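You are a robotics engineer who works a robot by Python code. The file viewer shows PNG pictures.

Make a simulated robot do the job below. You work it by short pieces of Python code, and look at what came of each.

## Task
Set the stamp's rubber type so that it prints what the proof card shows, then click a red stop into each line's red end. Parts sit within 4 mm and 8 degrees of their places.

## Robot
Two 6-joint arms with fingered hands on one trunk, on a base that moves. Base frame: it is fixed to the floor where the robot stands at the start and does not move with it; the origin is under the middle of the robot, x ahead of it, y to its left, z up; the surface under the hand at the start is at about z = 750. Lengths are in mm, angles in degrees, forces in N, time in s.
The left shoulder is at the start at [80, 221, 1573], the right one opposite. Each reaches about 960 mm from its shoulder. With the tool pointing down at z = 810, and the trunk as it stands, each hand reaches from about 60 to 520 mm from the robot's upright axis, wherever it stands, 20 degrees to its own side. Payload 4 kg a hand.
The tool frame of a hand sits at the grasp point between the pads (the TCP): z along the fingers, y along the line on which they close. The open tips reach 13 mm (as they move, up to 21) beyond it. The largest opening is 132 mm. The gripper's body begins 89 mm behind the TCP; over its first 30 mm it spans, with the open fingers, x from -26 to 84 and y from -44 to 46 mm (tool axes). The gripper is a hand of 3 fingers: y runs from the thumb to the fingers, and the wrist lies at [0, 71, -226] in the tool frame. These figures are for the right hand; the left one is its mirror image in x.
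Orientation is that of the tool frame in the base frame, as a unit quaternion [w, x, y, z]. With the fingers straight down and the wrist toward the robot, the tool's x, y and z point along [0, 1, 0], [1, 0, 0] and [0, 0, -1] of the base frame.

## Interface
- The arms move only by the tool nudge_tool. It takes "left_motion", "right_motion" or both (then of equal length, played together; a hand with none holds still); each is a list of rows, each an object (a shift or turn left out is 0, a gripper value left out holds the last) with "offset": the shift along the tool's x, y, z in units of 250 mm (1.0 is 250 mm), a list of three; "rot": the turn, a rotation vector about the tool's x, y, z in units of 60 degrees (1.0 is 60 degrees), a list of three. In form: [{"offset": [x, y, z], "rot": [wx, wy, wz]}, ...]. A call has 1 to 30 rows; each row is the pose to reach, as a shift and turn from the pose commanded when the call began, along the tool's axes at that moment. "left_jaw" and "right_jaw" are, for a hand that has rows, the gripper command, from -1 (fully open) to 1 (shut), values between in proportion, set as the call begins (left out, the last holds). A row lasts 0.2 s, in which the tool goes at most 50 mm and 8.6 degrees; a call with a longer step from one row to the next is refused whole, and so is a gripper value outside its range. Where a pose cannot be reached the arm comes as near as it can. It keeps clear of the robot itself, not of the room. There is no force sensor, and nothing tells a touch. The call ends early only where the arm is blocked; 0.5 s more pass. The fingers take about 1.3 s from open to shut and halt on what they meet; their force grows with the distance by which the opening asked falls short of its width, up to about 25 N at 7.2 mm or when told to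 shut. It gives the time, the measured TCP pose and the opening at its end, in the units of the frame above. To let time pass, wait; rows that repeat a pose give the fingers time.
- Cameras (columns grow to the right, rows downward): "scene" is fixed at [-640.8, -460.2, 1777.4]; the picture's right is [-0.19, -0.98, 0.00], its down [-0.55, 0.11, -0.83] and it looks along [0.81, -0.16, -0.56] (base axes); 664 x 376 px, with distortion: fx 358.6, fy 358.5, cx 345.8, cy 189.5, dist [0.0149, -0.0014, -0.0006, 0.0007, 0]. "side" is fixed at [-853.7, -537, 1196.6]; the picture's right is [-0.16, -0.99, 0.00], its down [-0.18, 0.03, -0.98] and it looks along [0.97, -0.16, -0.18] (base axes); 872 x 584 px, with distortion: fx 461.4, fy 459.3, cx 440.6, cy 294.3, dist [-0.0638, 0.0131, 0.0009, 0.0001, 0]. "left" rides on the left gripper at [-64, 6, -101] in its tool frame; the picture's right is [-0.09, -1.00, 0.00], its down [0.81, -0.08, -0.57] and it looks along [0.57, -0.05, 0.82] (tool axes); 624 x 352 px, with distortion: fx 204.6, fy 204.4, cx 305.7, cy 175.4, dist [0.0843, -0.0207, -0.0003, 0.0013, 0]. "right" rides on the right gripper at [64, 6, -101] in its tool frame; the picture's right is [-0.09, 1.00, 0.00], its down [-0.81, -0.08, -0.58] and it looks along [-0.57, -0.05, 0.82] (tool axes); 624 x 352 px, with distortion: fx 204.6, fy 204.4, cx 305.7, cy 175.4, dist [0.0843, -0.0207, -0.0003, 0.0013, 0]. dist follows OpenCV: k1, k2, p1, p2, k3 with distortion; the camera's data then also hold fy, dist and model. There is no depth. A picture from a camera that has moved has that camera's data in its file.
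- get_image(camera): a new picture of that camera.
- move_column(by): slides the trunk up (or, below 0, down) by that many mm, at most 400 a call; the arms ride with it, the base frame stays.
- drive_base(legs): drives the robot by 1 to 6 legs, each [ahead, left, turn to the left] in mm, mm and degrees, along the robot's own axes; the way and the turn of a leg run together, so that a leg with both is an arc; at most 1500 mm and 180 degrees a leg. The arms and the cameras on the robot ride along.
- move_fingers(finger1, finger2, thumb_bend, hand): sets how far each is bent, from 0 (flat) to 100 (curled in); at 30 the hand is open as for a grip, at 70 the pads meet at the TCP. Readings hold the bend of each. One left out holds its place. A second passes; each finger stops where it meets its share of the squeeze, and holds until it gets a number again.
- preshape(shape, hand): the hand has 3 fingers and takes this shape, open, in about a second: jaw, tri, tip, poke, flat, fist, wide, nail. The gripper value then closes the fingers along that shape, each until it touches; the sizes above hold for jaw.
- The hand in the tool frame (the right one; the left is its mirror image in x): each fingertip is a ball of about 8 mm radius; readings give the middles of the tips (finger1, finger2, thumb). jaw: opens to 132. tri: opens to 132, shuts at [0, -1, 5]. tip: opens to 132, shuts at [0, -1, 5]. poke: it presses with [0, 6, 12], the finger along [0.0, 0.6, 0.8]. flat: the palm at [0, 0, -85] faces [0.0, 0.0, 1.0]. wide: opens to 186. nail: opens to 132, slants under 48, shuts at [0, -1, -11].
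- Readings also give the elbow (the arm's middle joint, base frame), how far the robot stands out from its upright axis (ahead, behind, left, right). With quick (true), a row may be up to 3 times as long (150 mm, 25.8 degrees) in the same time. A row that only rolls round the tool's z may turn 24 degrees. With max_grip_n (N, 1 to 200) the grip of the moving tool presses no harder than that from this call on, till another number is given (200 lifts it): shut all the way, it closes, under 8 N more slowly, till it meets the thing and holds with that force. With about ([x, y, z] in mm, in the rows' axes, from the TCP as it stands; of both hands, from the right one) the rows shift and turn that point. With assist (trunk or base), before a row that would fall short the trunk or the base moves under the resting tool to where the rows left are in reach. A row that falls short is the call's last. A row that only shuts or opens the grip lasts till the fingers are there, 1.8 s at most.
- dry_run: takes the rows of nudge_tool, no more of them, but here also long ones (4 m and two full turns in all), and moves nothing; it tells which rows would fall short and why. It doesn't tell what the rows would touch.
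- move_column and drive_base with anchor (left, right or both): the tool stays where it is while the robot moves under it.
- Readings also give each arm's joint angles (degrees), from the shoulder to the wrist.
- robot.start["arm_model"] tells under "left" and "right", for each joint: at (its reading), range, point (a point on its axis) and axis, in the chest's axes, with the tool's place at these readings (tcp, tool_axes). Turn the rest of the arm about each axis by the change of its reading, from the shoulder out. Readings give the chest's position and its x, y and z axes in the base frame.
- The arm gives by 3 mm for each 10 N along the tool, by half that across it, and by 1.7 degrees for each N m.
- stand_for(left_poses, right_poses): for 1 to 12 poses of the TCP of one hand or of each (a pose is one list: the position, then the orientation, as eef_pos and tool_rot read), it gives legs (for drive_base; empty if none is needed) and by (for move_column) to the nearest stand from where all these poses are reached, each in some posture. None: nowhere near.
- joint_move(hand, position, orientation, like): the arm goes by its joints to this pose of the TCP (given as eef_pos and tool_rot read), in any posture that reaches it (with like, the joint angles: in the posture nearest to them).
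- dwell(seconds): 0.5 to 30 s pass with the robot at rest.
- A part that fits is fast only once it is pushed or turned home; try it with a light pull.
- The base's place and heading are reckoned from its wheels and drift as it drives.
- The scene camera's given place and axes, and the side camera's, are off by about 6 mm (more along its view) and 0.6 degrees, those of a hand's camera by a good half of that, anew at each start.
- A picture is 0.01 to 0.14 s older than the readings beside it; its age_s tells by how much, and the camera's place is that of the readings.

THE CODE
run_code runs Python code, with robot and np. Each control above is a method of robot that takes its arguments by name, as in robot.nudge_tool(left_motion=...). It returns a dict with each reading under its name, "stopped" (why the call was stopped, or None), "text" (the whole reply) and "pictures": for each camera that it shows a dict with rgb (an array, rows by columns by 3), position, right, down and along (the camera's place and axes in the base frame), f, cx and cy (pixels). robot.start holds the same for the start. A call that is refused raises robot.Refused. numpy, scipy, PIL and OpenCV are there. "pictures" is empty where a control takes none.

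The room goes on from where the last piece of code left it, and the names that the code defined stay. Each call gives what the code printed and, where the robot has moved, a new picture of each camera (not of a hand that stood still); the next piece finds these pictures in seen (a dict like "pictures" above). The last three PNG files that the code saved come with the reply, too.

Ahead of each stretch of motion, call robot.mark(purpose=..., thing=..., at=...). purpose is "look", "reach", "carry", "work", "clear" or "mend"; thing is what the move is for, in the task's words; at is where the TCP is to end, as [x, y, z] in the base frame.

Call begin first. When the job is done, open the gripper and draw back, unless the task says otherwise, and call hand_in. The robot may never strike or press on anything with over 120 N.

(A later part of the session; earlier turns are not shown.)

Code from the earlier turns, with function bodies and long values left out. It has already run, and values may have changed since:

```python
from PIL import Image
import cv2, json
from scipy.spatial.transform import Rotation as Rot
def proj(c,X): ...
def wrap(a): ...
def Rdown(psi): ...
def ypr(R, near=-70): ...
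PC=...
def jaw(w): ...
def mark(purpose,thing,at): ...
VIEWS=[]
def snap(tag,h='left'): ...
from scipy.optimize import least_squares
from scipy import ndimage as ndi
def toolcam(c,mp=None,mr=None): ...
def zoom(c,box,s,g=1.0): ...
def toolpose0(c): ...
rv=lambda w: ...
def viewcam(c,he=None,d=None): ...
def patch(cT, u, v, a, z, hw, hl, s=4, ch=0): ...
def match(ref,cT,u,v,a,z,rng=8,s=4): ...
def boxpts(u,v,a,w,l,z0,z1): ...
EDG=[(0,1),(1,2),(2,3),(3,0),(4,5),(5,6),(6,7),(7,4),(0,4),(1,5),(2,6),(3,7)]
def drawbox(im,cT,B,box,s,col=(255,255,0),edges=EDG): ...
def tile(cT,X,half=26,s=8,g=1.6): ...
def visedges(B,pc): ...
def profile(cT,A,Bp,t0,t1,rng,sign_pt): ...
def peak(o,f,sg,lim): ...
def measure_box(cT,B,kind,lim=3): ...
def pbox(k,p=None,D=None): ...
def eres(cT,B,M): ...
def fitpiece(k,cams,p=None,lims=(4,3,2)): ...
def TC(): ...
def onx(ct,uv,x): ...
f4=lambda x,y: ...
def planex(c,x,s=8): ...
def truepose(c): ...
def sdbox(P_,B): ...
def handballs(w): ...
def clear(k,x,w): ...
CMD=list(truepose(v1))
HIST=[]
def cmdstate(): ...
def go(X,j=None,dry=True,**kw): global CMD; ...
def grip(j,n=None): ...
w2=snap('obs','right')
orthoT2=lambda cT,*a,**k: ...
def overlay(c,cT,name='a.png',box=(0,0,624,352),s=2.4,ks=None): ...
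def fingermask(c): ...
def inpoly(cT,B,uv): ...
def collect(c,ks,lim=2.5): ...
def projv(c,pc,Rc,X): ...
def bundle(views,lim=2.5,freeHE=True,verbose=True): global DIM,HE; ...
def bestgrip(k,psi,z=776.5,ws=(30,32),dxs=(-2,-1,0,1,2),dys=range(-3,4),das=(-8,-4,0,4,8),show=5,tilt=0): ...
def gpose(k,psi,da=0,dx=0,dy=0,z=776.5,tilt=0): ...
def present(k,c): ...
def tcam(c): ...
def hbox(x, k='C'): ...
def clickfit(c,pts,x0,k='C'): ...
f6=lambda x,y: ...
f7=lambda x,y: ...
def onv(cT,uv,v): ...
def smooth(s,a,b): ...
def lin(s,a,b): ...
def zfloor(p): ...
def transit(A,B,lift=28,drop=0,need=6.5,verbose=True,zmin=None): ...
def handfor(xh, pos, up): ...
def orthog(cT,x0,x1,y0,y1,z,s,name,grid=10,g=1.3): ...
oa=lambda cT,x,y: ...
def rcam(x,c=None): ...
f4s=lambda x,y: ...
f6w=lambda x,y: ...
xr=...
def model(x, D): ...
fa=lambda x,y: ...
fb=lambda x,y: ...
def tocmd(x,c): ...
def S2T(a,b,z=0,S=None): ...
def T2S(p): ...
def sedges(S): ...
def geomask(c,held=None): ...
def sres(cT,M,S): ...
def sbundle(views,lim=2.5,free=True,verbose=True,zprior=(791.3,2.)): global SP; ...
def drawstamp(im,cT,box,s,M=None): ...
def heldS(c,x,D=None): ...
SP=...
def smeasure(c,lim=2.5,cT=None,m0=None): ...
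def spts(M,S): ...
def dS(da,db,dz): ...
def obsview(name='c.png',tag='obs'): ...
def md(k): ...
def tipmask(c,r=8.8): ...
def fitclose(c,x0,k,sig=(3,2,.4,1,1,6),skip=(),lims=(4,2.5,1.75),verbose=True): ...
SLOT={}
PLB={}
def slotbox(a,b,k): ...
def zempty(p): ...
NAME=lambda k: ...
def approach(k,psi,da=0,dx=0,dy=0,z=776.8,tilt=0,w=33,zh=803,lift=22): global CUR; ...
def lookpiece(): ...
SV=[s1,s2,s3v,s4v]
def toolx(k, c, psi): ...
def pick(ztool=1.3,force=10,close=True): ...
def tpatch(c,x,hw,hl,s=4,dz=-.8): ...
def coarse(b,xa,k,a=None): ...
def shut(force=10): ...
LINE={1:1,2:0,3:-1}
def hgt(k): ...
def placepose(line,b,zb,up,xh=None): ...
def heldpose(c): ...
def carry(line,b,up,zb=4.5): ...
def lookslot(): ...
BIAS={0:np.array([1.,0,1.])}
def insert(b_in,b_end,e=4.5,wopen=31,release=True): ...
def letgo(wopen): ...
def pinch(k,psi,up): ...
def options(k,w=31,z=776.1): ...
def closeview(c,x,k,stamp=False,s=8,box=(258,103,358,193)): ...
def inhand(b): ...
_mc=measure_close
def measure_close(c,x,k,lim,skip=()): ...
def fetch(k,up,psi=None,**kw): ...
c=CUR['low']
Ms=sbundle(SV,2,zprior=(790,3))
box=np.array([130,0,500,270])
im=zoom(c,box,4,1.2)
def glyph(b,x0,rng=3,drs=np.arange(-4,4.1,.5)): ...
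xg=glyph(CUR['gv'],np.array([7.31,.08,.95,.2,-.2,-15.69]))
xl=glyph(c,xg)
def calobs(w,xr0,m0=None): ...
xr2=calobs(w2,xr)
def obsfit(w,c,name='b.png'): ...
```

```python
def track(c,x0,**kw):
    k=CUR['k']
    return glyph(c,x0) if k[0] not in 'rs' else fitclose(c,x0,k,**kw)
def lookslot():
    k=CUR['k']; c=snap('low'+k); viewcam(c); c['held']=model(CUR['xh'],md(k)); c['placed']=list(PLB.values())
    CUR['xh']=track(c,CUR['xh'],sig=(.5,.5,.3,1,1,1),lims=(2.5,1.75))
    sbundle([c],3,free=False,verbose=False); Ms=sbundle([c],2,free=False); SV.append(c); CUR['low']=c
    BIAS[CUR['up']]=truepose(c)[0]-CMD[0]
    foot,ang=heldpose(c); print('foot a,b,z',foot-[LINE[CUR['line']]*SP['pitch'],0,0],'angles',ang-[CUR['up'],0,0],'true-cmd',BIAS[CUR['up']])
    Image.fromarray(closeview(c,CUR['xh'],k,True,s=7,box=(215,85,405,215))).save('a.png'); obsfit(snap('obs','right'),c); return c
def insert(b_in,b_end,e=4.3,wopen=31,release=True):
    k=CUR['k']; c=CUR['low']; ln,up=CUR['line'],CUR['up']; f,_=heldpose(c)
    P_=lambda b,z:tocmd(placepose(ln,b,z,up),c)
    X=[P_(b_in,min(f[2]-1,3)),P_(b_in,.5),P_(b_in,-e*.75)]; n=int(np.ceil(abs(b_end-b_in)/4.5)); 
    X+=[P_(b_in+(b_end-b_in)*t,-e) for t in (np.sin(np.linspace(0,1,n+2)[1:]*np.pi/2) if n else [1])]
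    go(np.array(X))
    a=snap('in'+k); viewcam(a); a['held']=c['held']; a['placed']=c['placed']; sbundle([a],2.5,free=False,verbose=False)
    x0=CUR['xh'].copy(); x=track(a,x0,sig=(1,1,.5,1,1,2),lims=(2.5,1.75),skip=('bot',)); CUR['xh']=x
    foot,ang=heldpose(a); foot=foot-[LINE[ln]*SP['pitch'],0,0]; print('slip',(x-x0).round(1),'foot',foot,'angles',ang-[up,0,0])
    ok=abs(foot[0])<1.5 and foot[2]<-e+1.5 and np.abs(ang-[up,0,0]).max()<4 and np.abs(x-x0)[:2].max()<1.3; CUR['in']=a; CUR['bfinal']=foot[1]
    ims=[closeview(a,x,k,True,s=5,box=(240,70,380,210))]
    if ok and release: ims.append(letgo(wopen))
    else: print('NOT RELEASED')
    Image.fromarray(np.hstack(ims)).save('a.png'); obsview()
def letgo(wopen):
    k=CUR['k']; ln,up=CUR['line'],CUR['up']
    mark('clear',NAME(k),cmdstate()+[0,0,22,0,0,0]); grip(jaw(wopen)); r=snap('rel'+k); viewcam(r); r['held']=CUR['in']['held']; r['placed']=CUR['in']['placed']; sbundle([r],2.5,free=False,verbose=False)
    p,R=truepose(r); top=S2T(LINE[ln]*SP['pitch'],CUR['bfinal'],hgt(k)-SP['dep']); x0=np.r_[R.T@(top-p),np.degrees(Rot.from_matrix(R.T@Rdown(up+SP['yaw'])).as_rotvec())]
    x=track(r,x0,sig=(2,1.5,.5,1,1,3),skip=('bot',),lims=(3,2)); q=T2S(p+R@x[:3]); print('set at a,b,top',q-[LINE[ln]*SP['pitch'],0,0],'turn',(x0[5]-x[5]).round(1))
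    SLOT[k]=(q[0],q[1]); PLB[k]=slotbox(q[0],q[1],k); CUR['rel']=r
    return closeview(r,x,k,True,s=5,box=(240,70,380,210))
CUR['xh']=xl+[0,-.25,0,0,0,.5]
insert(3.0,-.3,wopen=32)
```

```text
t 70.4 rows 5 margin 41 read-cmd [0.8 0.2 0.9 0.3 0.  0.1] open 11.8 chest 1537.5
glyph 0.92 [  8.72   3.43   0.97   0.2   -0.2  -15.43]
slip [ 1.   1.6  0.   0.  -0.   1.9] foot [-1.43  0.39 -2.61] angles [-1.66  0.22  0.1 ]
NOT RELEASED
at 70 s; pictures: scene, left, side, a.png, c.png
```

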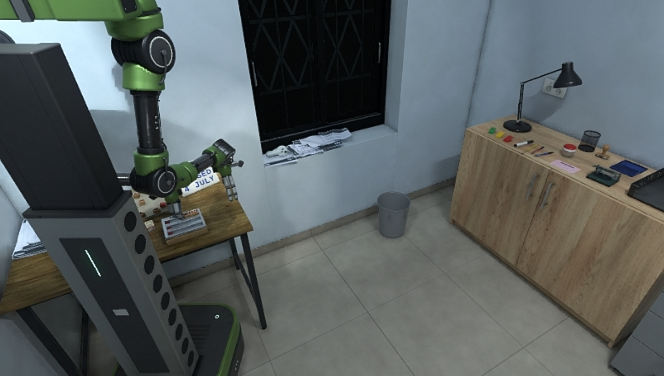

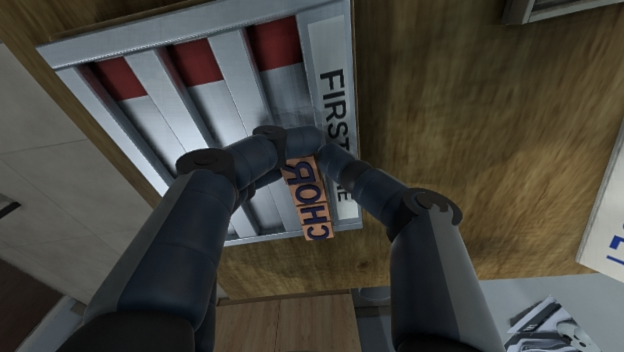

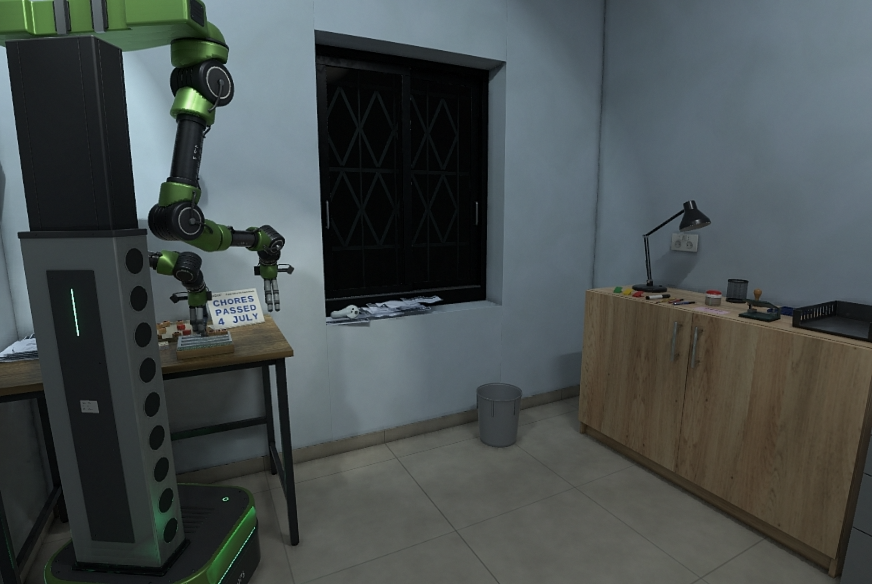

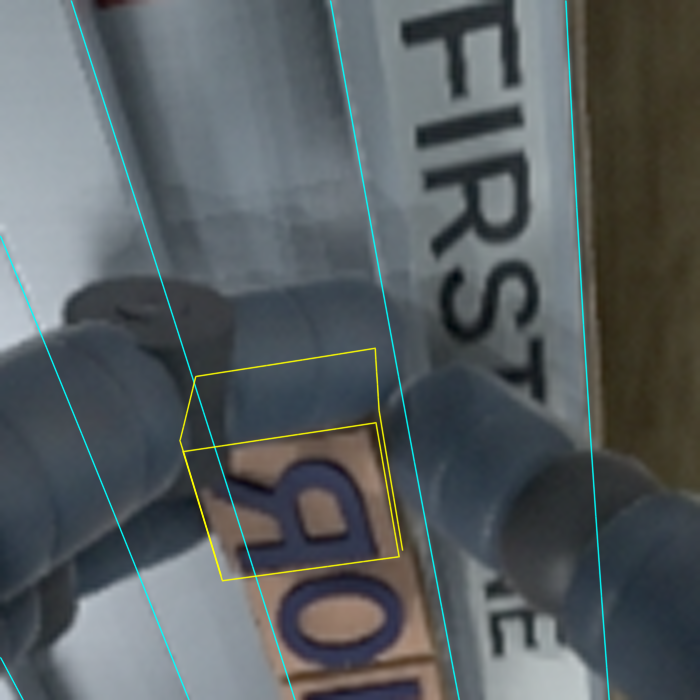

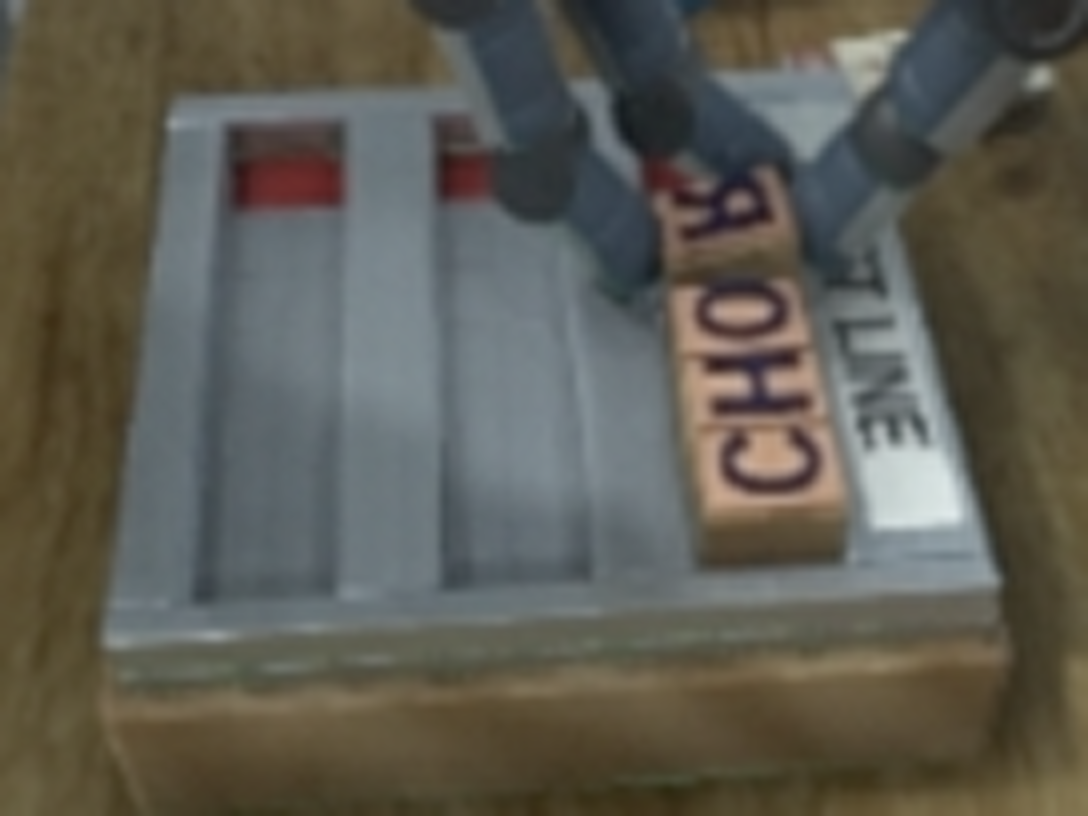

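```python
a=CUR['in']; w=[v_ for v_ in VIEWS if v_['hand']=='right'][-1]; print(a['tips'],a['d'],truepose(a)[0]-CMD[0])
obsfit(w,a,'b.png')
Image.fromarray(np.hstack([closeview(CUR['low'],None,'R',False,s=11,box=(270,140,335,215)),closeview(a,None,'R',False,s=11,box=(270,140,335,215))])).save('a.png')
wl=[v_ for v_ in VIEWS if v_['hand']=='right'][-2]
Image.fromarray(np.hstack([np.ascontiguousarray(zoom(w_,np.array([275,235,325,285]),14,1.3)[::-1,::-1]) for w_ in (wl,w)])).save('c.png')
```

```text
[[-13.4   0.    2. ]
 [ 12.5  19.8   6.5]
 [  0.6 -14.3   2.3]] [-0.18  0.04  0.27  0.02  0.02  0.05] [0.69 0.19 2.4 ]
at 70 s; pictures: b.png, a.png, c.png
```

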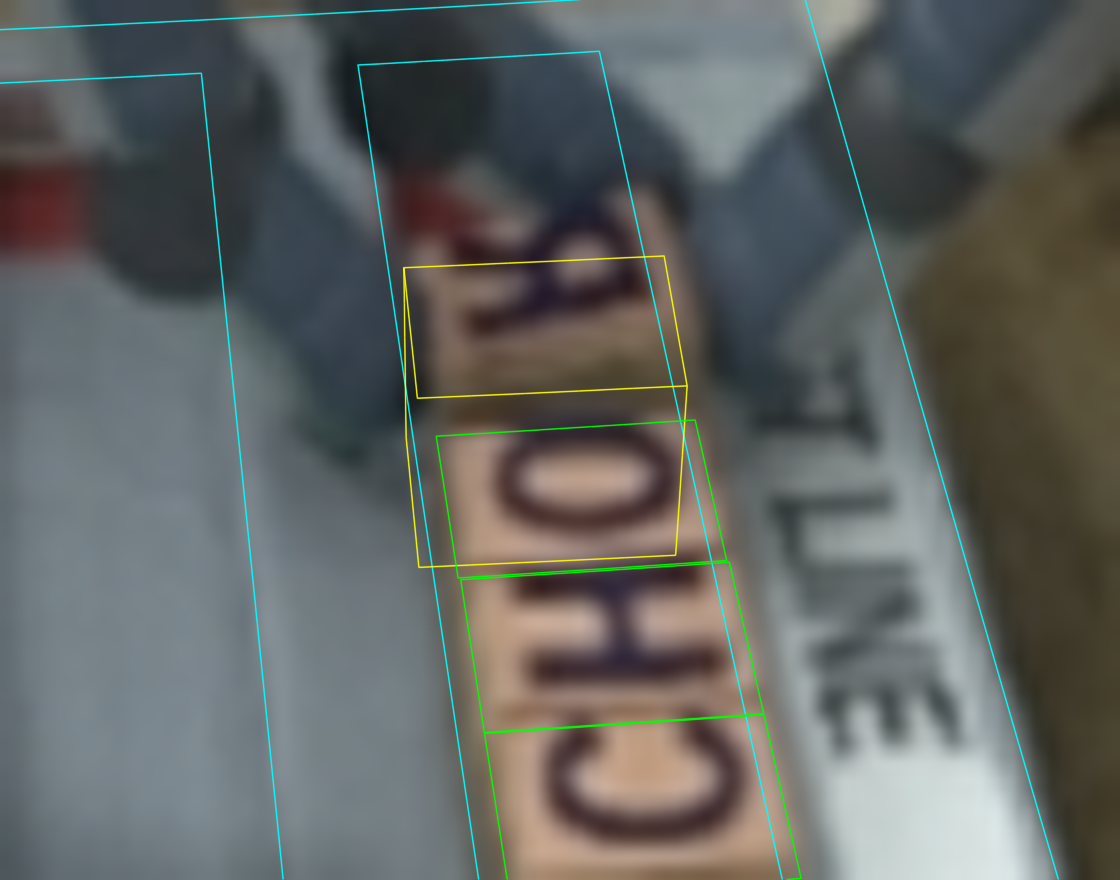

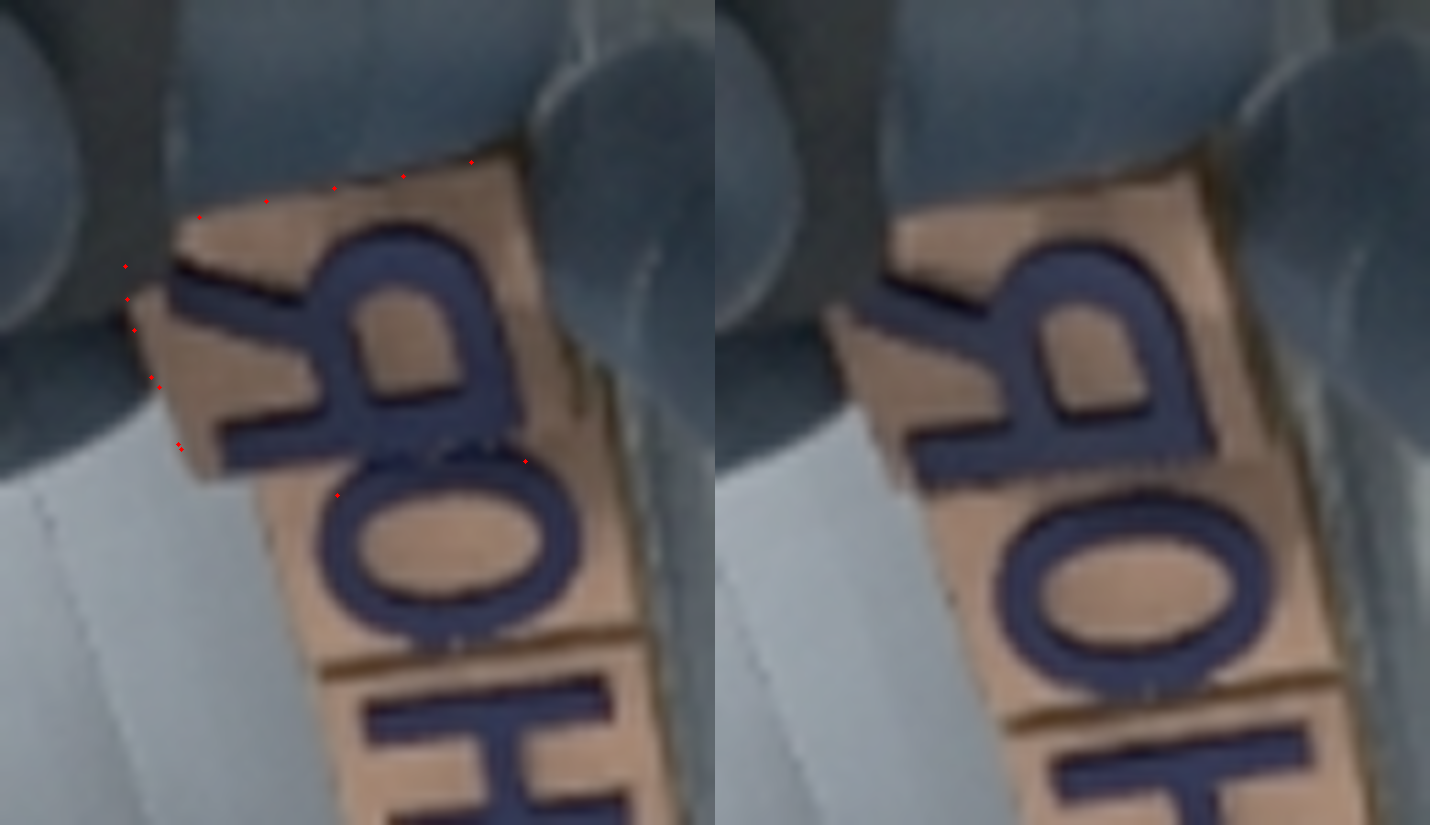

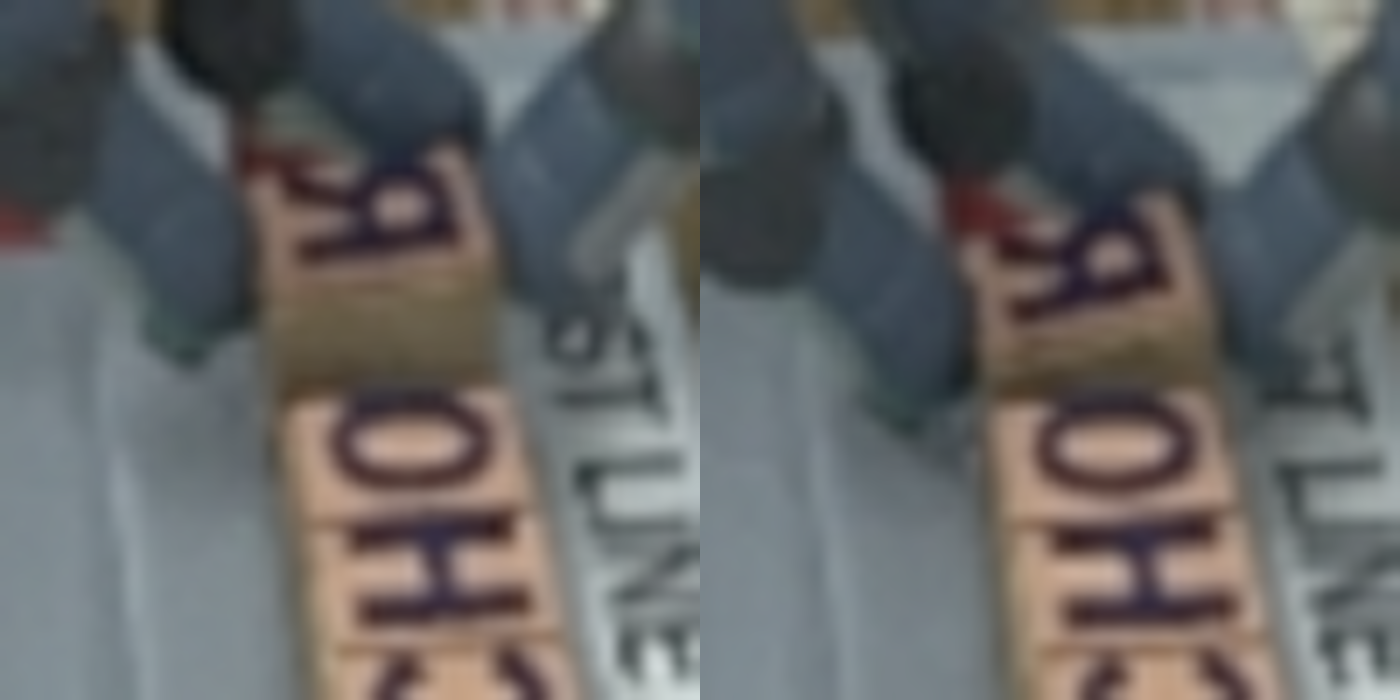

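```python
def obscam(w,c):
    m=np.zeros((352,624),np.uint8); cR=rcam(xr2,w); p,R=truepose(c)
    for t,x_ in zip(np.array(c['tips']),(-12,12,0)):
        H=handballs(2*(abs(t[1])-8.3)); H=H[np.abs(H[:,0]-x_)<1]; H=np.vstack([H,np.linspace(H[-1],[x_,30 if x_ else -35,-88,14],8)])
        for b in H: cv2.circle(m,tuple(np.int32(proj(cR,p+R@b[:3]))),int(b[3]*.8+2),1,-1)
    w['placed']=list(PLB.values())+[p+model(CUR['xh'],md(CUR['k']))@R.T]; return rcam(calobs(w,xr2,m),w)
def twoview(c,w,x0,sig=(2,2,2,8,3,4),verbose=True):
    s=4; hw,hl=7,9; T=tpatch(CUR['at'],CUR['xa'],hw+3,hl+3,s)[...,0]; cR=obscam(w,c); p,R=truepose(c); ct=tcam(c)
    y=hl-(np.arange(2*hl*s)+.5)/s; xx=-hw+(np.arange(2*hw*s)+.5)/s; Y,X_=np.meshgrid(y,xx,indexing='ij'); Pm=np.stack([X_,Y,np.full_like(Y,-.8)],-1)[::2,::2]
    cut=lambda im:im[3*s:-3*s,3*s:-3*s][::2,::2]
    TL=cut(cv2.GaussianBlur(T,(0,0),1.8)); TR=cut(cv2.GaussianBlur(T,(0,0),sigmaX=5.,sigmaY=2.5))
    IL=cv2.GaussianBlur(np.asarray(c['rgb'])[...,0].astype(np.float32),(0,0),.7); IR=np.asarray(w['rgb'])[...,0].astype(np.float32)
    def samp(I,uv): return ndi.map_coordinates(I,[uv[...,1],uv[...,0]],order=3,prefilter=False)
    IL=ndi.spline_filter(IL); IR=ndi.spline_filter(IR); A0=np.stack([np.ones(Pm[...,0].size),Pm[...,0].ravel()/7,Pm[...,1].ravel()/9],1)
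    def cmp(v,Tm):
        v=v.ravel(); A=np.c_[A0,A0*((Tm.ravel()-Tm.mean())/Tm.std())[:,None]]; return (v-A@np.linalg.lstsq(A,v,rcond=None)[0])/v.std()
    def res(x):
        Q=Pm@rv(x[3:6]).T+x[:3]; a=cmp(samp(IL,proj(ct,Q)),TL); b=cmp(samp(IR,proj(cR,p+Q@R.T)+x[6:8]),TR)
        return np.r_[a*1.2,b*.7,(x[:6]-x0)/np.array(sig),x[6:8]/.35]
    s_=least_squares(res,np.r_[x0,0,0],diff_step=None,x_scale=[1,1,1,5,5,5,1,1]); n=Pm[...,0].size
    if verbose: print('two-view',s_.x.round(2),'misfit',(s_.fun[:n].std()/1.2).round(2),(s_.fun[n:2*n].std()/.7).round(2))
    return s_.x[:6]
keep=CUR['xh'].copy()
CUR['xh']=twoview(CUR['low'],wl,xl); print(heldpose(CUR['low']))
CUR['xh']=twoview(a,w,np.array([7.5,3,-.5,7,2,-17.])); print(heldpose(a))
Bq=heldS(a,CUR['xh'],np.array([20,24,18.9,1,1.8]))-[SP['pitch'],0,0]; print(Bq[:4])
obsfit(w,a,'b.png'); Image.fromarray(closeview(a,CUR['xh'],'R',True,s=10)).save('a.png')
```

```text
two-view [  7.67   1.98   0.79   2.54  -0.65 -19.58   0.06  -0.05] misfit 0.26 0.3
(array([40.91,  3.27,  4.45]), array([-176.1 ,   -0.08,    2.06]))
two-view [  7.4    3.35  -1.1    9.67   0.36 -19.91   0.14   0.26] misfit 0.36 0.33
(array([44.22,  1.08, -0.29]), array([-177.3 ,    2.39,    9.27]))
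[[ -9.27  -9.53  -1.8 ]
 [-10.21  10.43  -2.64]
 [ 13.44  11.7    1.22]
 [ 14.38  -8.26   2.06]]
at 70 s; pictures: b.png, a.png
```

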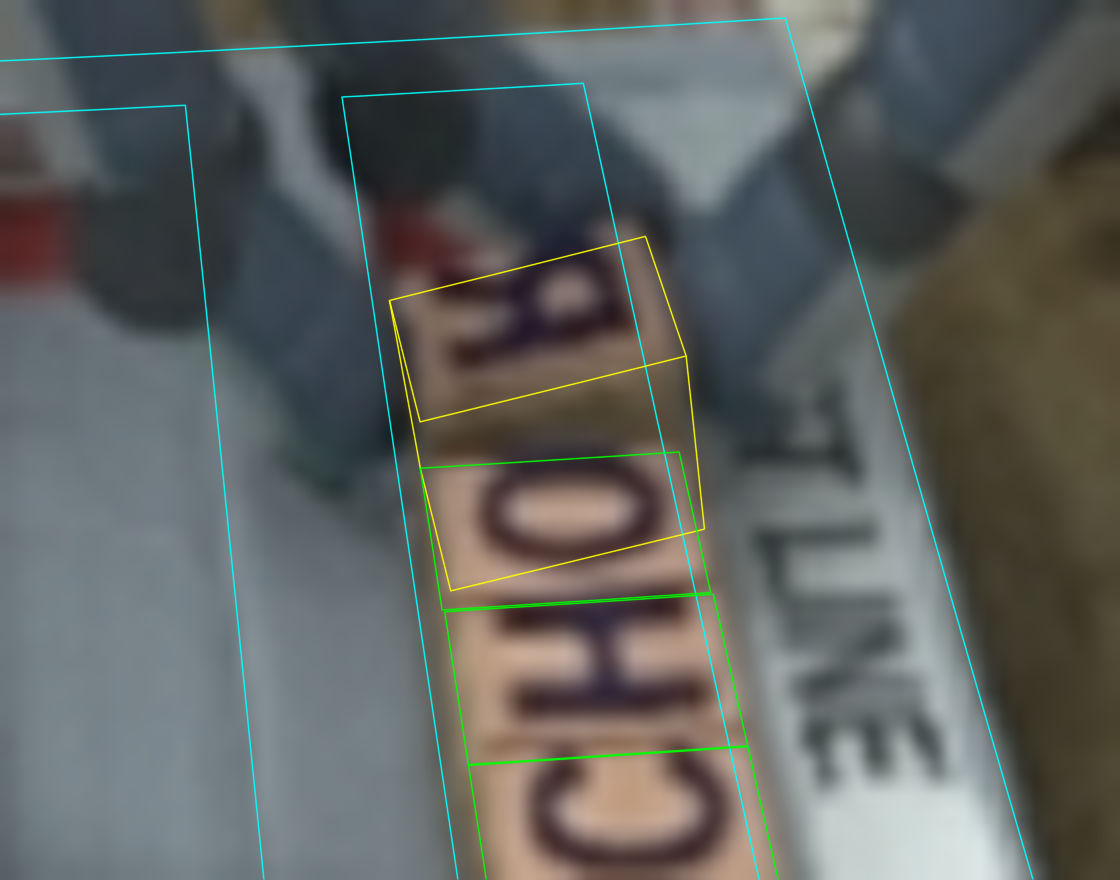

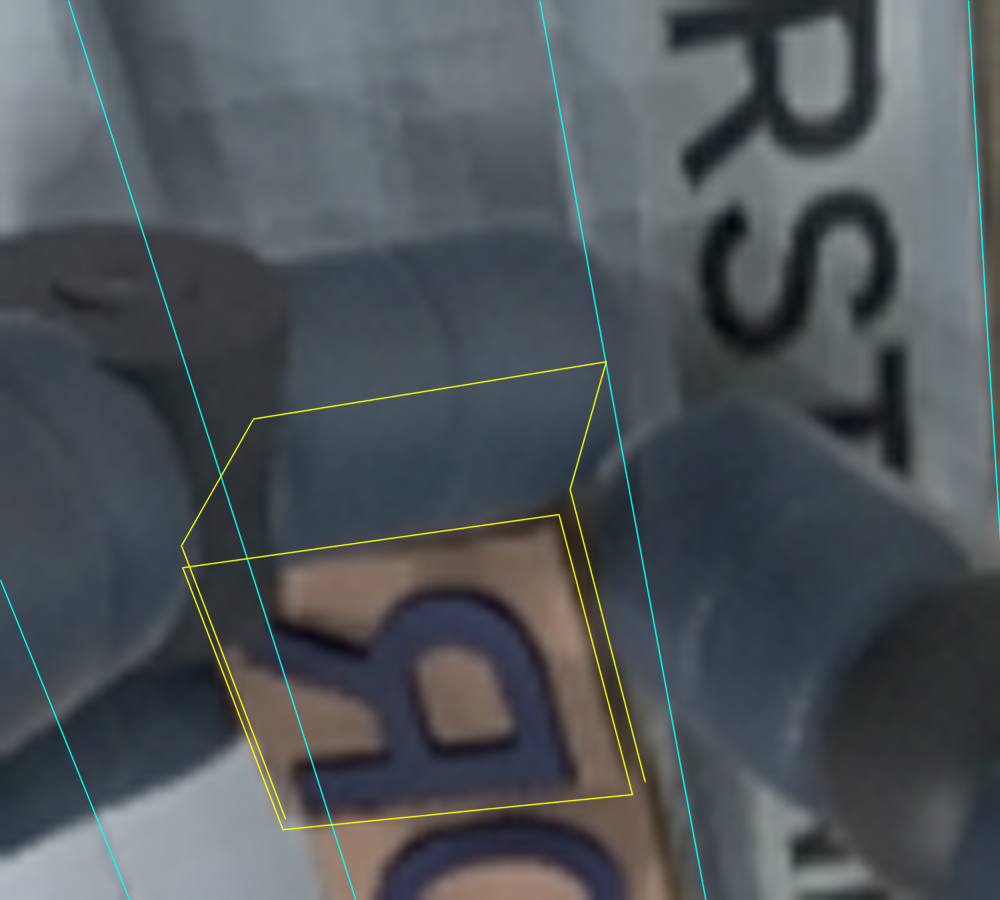

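```python
def lookslot(sig=(1.5,1.5,1,3,1.5,3)):
    k=CUR['k']; c=snap('low'+k); viewcam(c); c['held']=model(CUR['xh'],md(k)); c['placed']=list(PLB.values()); w=snap('obs','right')
    sbundle([c],3,free=False,verbose=False); Ms=sbundle([c],2,free=False); SV.append(c); CUR['low']=c
    x=track(c,CUR['xh'],sig=(.5,.5,.3,1,1,1),lims=(2.5,1.75))
    CUR['xh']=twoview(c,w,x,sig) if k[0] not in 'rs' else x
    BIAS[CUR['up']]=truepose(c)[0]-CMD[0]
    foot,ang=heldpose(c); print('foot a,b,z',foot-[LINE[CUR['line']]*SP['pitch'],0,0],'angles',ang-[CUR['up'],0,0],'true-cmd',BIAS[CUR['up']])
    Image.fromarray(closeview(c,CUR['xh'],k,True,s=7,box=(215,85,405,215))).save('a.png'); obsfit(w,c); return c
mark('mend','type R, caught on the rail',placepose(1,2.5,3,-180))
s0=cmdstate(); T=tocmd(placepose(1,2.5,3.2,-180),a); T[2]+=1.3; print(T-s0)
go(np.array([s0+[0,0,3,0,0,0],s0+(T-s0)*.6+[0,0,2,0,0,0],T]))
lookslot();
```

```text
[ 1.04  0.58  4.4  -2.75  0.95 -9.52]
t 71.5 rows 3 margin 41 read-cmd [ 1.4 -0.2  0.   0.2  0.   0.3] open 11.8 chest 1538.4
 [27] rms 0.3 sd z 0.0 [-0.06  0.03  0.13 -0.07 -0.02  0.06]
glyph 0.93 [  7.07   2.42  -1.27   9.67   0.36 -19.43]
two-view [  7.54   2.36  -0.57   8.22  -1.85 -19.91  -0.13  -0.07] misfit 0.36 0.32
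foot a,b,z [0.67 2.07 2.14] angles [-0.26 -2.18 -0.81] true-cmd [ 0.87 -0.53  0.71]
at 71 s; pictures: scene, left, side, a.png, b.png
```

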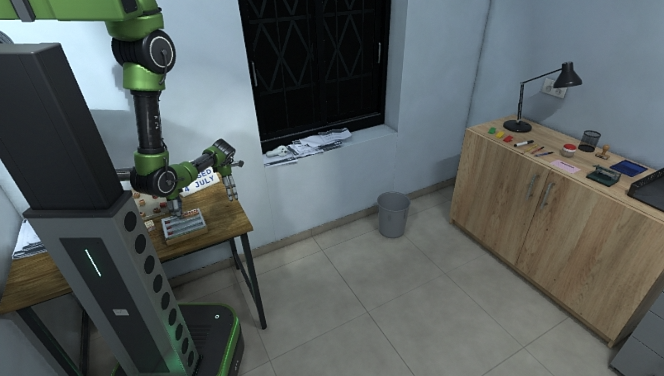

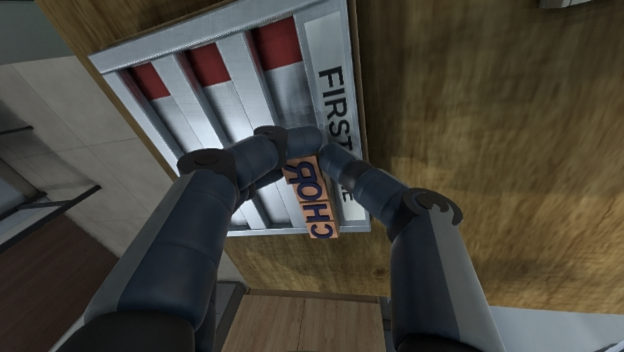

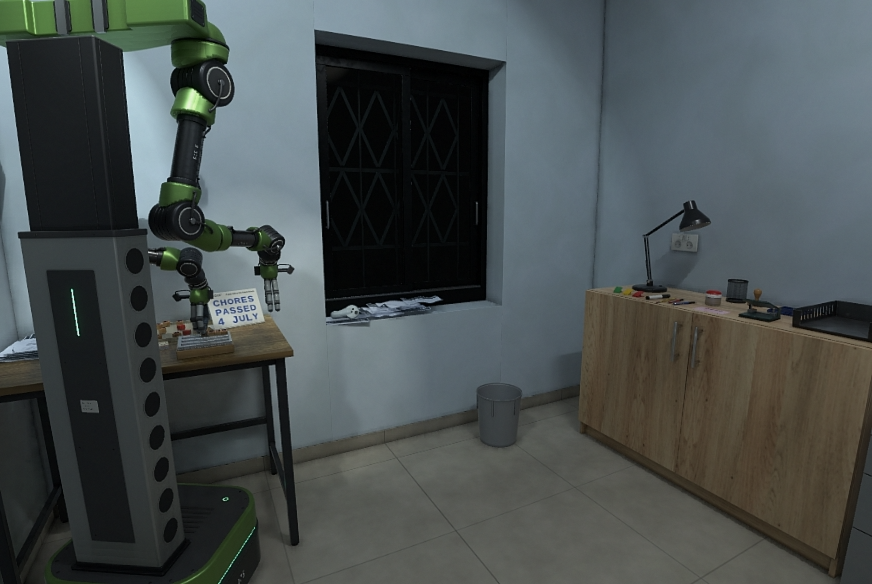

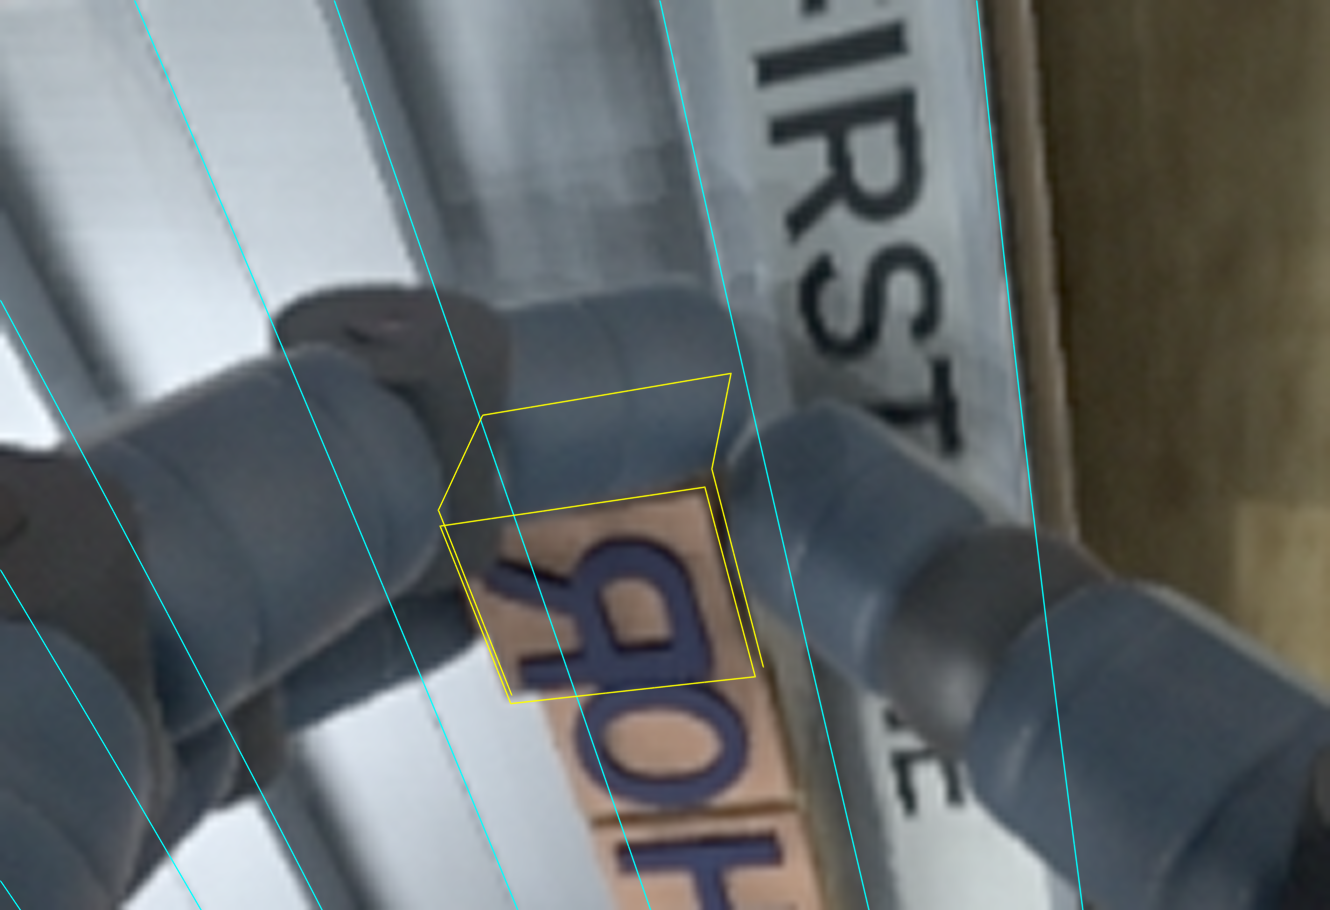

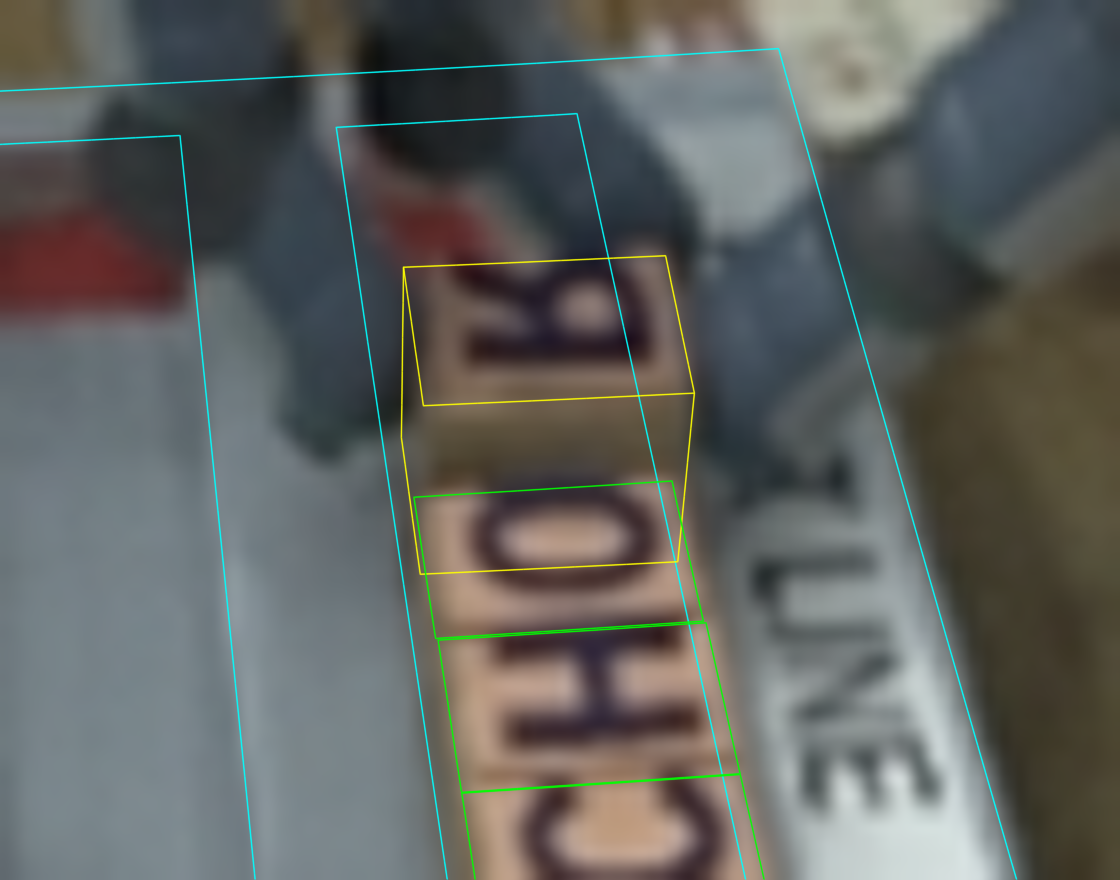

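```python
A0=-.25
def placepose(line,b,zb,up,xh=None):
    k=CUR['k']; xh=CUR['xh'] if xh is None else xh
    return handfor(xh,S2T(LINE[line]*SP['pitch']+A0,b,zb+hgt(k)),up+SP['yaw'])
def insert(b_in,b_end,e=4.,wopen=31,release=True):
    k=CUR['k']; c=CUR['low']; ln,up=CUR['line'],CUR['up']; f,_=heldpose(c)
    P_=lambda b,z:tocmd(placepose(ln,b,z,up),c)
    X=[P_(b_in,min(f[2],3.3)),P_(b_in,1.5),P_(b_in,-e*.6)]; n=int(np.ceil(abs(b_end-b_in)/4.5)); 
    X+=[P_(b_in+(b_end-b_in)*t,-e) for t in (np.sin(np.linspace(0,1,n+2)[1:]*np.pi/2) if n else [1])]
    go(np.array(X))
    a=snap('in'+k); viewcam(a); a['held']=c['held']; a['placed']=c['placed']; sbundle([a],2.5,free=False,verbose=False); w=snap('obs','right')
    x0=CUR['xh'].copy(); x=track(a,x0,sig=(1,1,.5,1,1,2),lims=(2.5,1.75),skip=('bot',))
    if k[0] not in 'rs': x=twoview(a,w,x,(1.5,1.5,1.5,4,2,3))
    CUR['xh']=x; foot,ang=heldpose(a); foot=foot-[LINE[ln]*SP['pitch'],0,0]; print('slip',(x-x0).round(1),'foot',foot,'angles',ang-[up,0,0])
    ok=abs(foot[0])<1.3 and foot[2]<-e+1.5 and np.abs(ang-[up,0,0]).max()<4.5; CUR['in']=a; CUR['bfinal']=foot[1]
    ims=[closeview(a,x,k,True,s=5,box=(240,70,380,210))]
    if ok and release: ims.append(letgo(wopen)); obsview()
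    else: print('NOT RELEASED'); obsfit(w,a,'c.png')
    Image.fromarray(np.hstack(ims)).save('a.png'); return ok
x_=CUR['xh'].copy(); x_[4]=-.7; CUR['xh']=x_
mark('carry','type R to line 1 of the stamp',placepose(1,-.3,-3,-180))
insert(2.2,-.3,e=3.,wopen=32)
```

```text
t 72.7 rows 5 margin 48 read-cmd [ 1.5  0.1  2.8  0.  -0.2  0.4] open 12.9 chest 1538.1
glyph 0.93 [  7.85   2.78  -0.5    8.22  -0.7  -19.1 ]
two-view [  7.74   2.74  -0.71   7.99  -1.92 -19.94  -0.03   0.1 ] misfit 0.37 0.34
slip [ 0.2  0.4 -0.1 -0.2 -1.2 -0. ] foot [-0.33  1.33 -0.55] angles [-0.2  -1.49  0.1 ]
NOT RELEASED
at 73 s; pictures: scene, left, side, c.png, a.png
```

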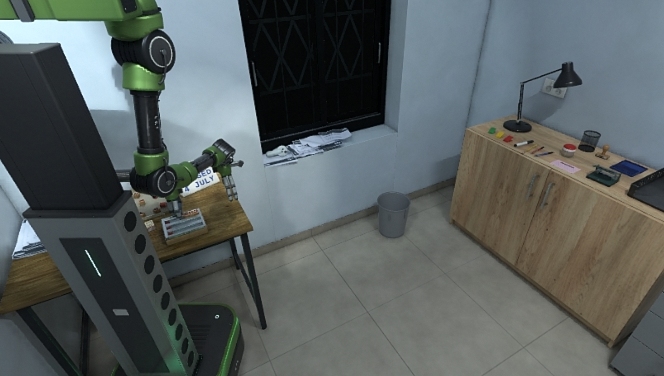

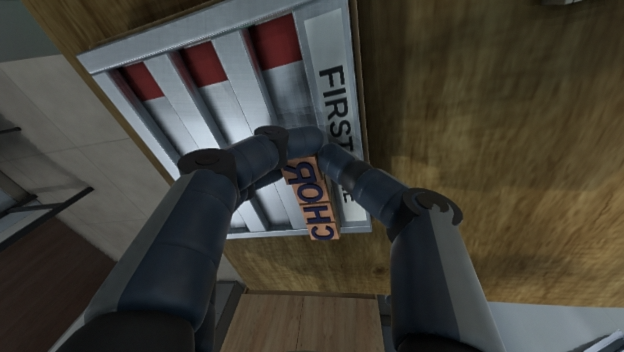

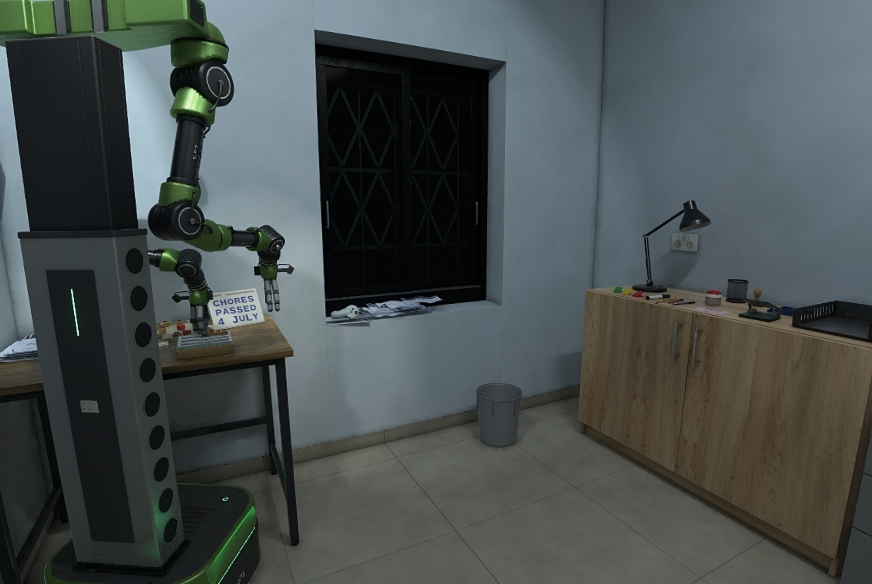

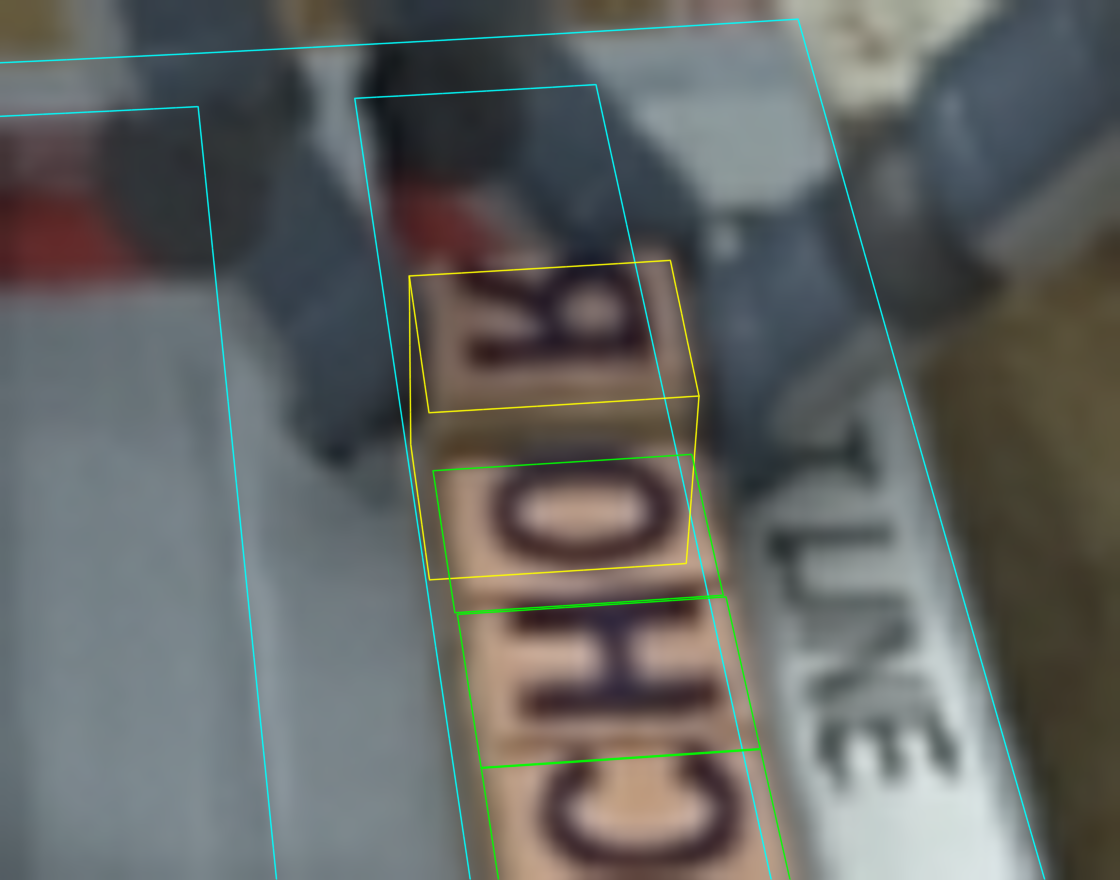

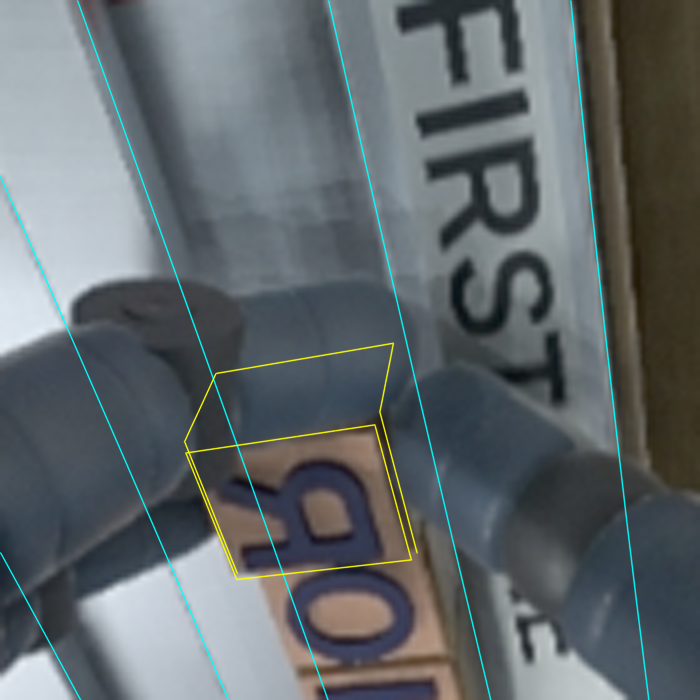

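```python
a=CUR['in']; c=CUR['low']
print('low',c['tips'].tolist(),truepose(c)[0],ypr(truepose(c)[1],-190)); print('in ',a['tips'].tolist(),truepose(a)[0],ypr(truepose(a)[1],-190),cmdstate())
for x_,e_ in HIST[-14:]: print(x_.round(1),e_.round(1))
ca=viewcam(a)
A1=orthog(ca,675,725,-255,-195,SP['z']+12,14,'a.png',grid=10); A2=orthog(ca,675,725,-255,-195,SP['z']+18.3,14,'b.png',grid=10)
w=[v_ for v_ in VIEWS if v_['hand']=='right'][-1]
Image.fromarray(np.ascontiguousarray(zoom(w,np.array([275,235,325,285]),20,1.5)[::-1,::-1])).save('c.png')
print(S2T([SP['pitch']-12.8,SP['pitch']+12.8],[0,0]))
```

```text
low [[-13.4, 0.0, 2.0], [12.7, 19.5, 5.6], [0.0, -15.5, 3.8]] [ 704.63 -214.37  809.28] [-199.06    1.44   -9.25]
in  [[-11.9, -1.4, 2.0], [12.7, 19.5, 5.6], [0.0, -15.2, 2.4]] [ 703.76 -214.85  806.4 ] [-199.09    1.81   -7.91] [ 702.61 -215.52  803.41 -199.16    1.99   -8.21]
[892.2 -53.1 803.  113.2   0.    0. ] [ 0.7 -1.   1.   0.2  0.1  0.2]
[892.4 -53.3 774.5 114.5  -0.1  -0.3] [ 0.1 -0.3  1.7  0.1  0.  -0.3]
[ 695.7 -248.9  814.   -12.7    1.7   -2.8] [ 0.  -0.8  1.6  0.3  0.1 -0. ]
[ 696.5 -247.7  804.6  -14.2    0.8   -2.1] [ 1.4 -1.3  1.4 -0.   0.2 -0. ]
[ 929.6 -129.2  803.   -37.8    0.     0. ] [-0.3 -1.3  2.   0.2  0.   0.3]
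[ 929.3 -128.1  775.   -38.1   -0.2   -0.2] [ 0.7 -0.4  1.6 -0.1  0.   0.1]
[ 695.1 -214.8  814.6   17.8   -0.4    0.9] [ 0.3 -1.3  0.2 -0.   0.2  0. ]
[ 694.9 -235.7  804.1   18.6   -0.4   -0. ] [-0.2 -1.6  0.4  0.1  0.  -0.2]
[1024.4   -9.2  803.  -129.1    0.    -0. ] [-0.7  0.1  2.1  0.1 -0.2 -0.2]
[1023.9   -8.   775.3 -128.9    0.4   -0.1] [-0.  -0.2  1.7  0.3 -0.1 -0. ]
[ 700.7 -211.   812.7 -194.9    0.5   -0.3] [-0.9 -1.2  0.3  0.1 -0.2 -0. ]
[ 702.7 -214.4  804.2 -196.5    0.4   -0. ] [0.8 0.2 0.9 0.3 0.  0.1]
[ 703.8 -213.8  808.6 -199.3    1.3   -9.5] [ 1.4 -0.2  0.   0.2  0.   0.3]
[ 702.6 -215.5  803.4 -199.2    2.    -8.2] [ 1.5  0.1  2.8  0.  -0.2  0.4]
[[ 686.35 -222.29  789.38]
 [ 711.95 -221.91  789.38]]
at 73 s; pictures: a.png, b.png, c.png
```

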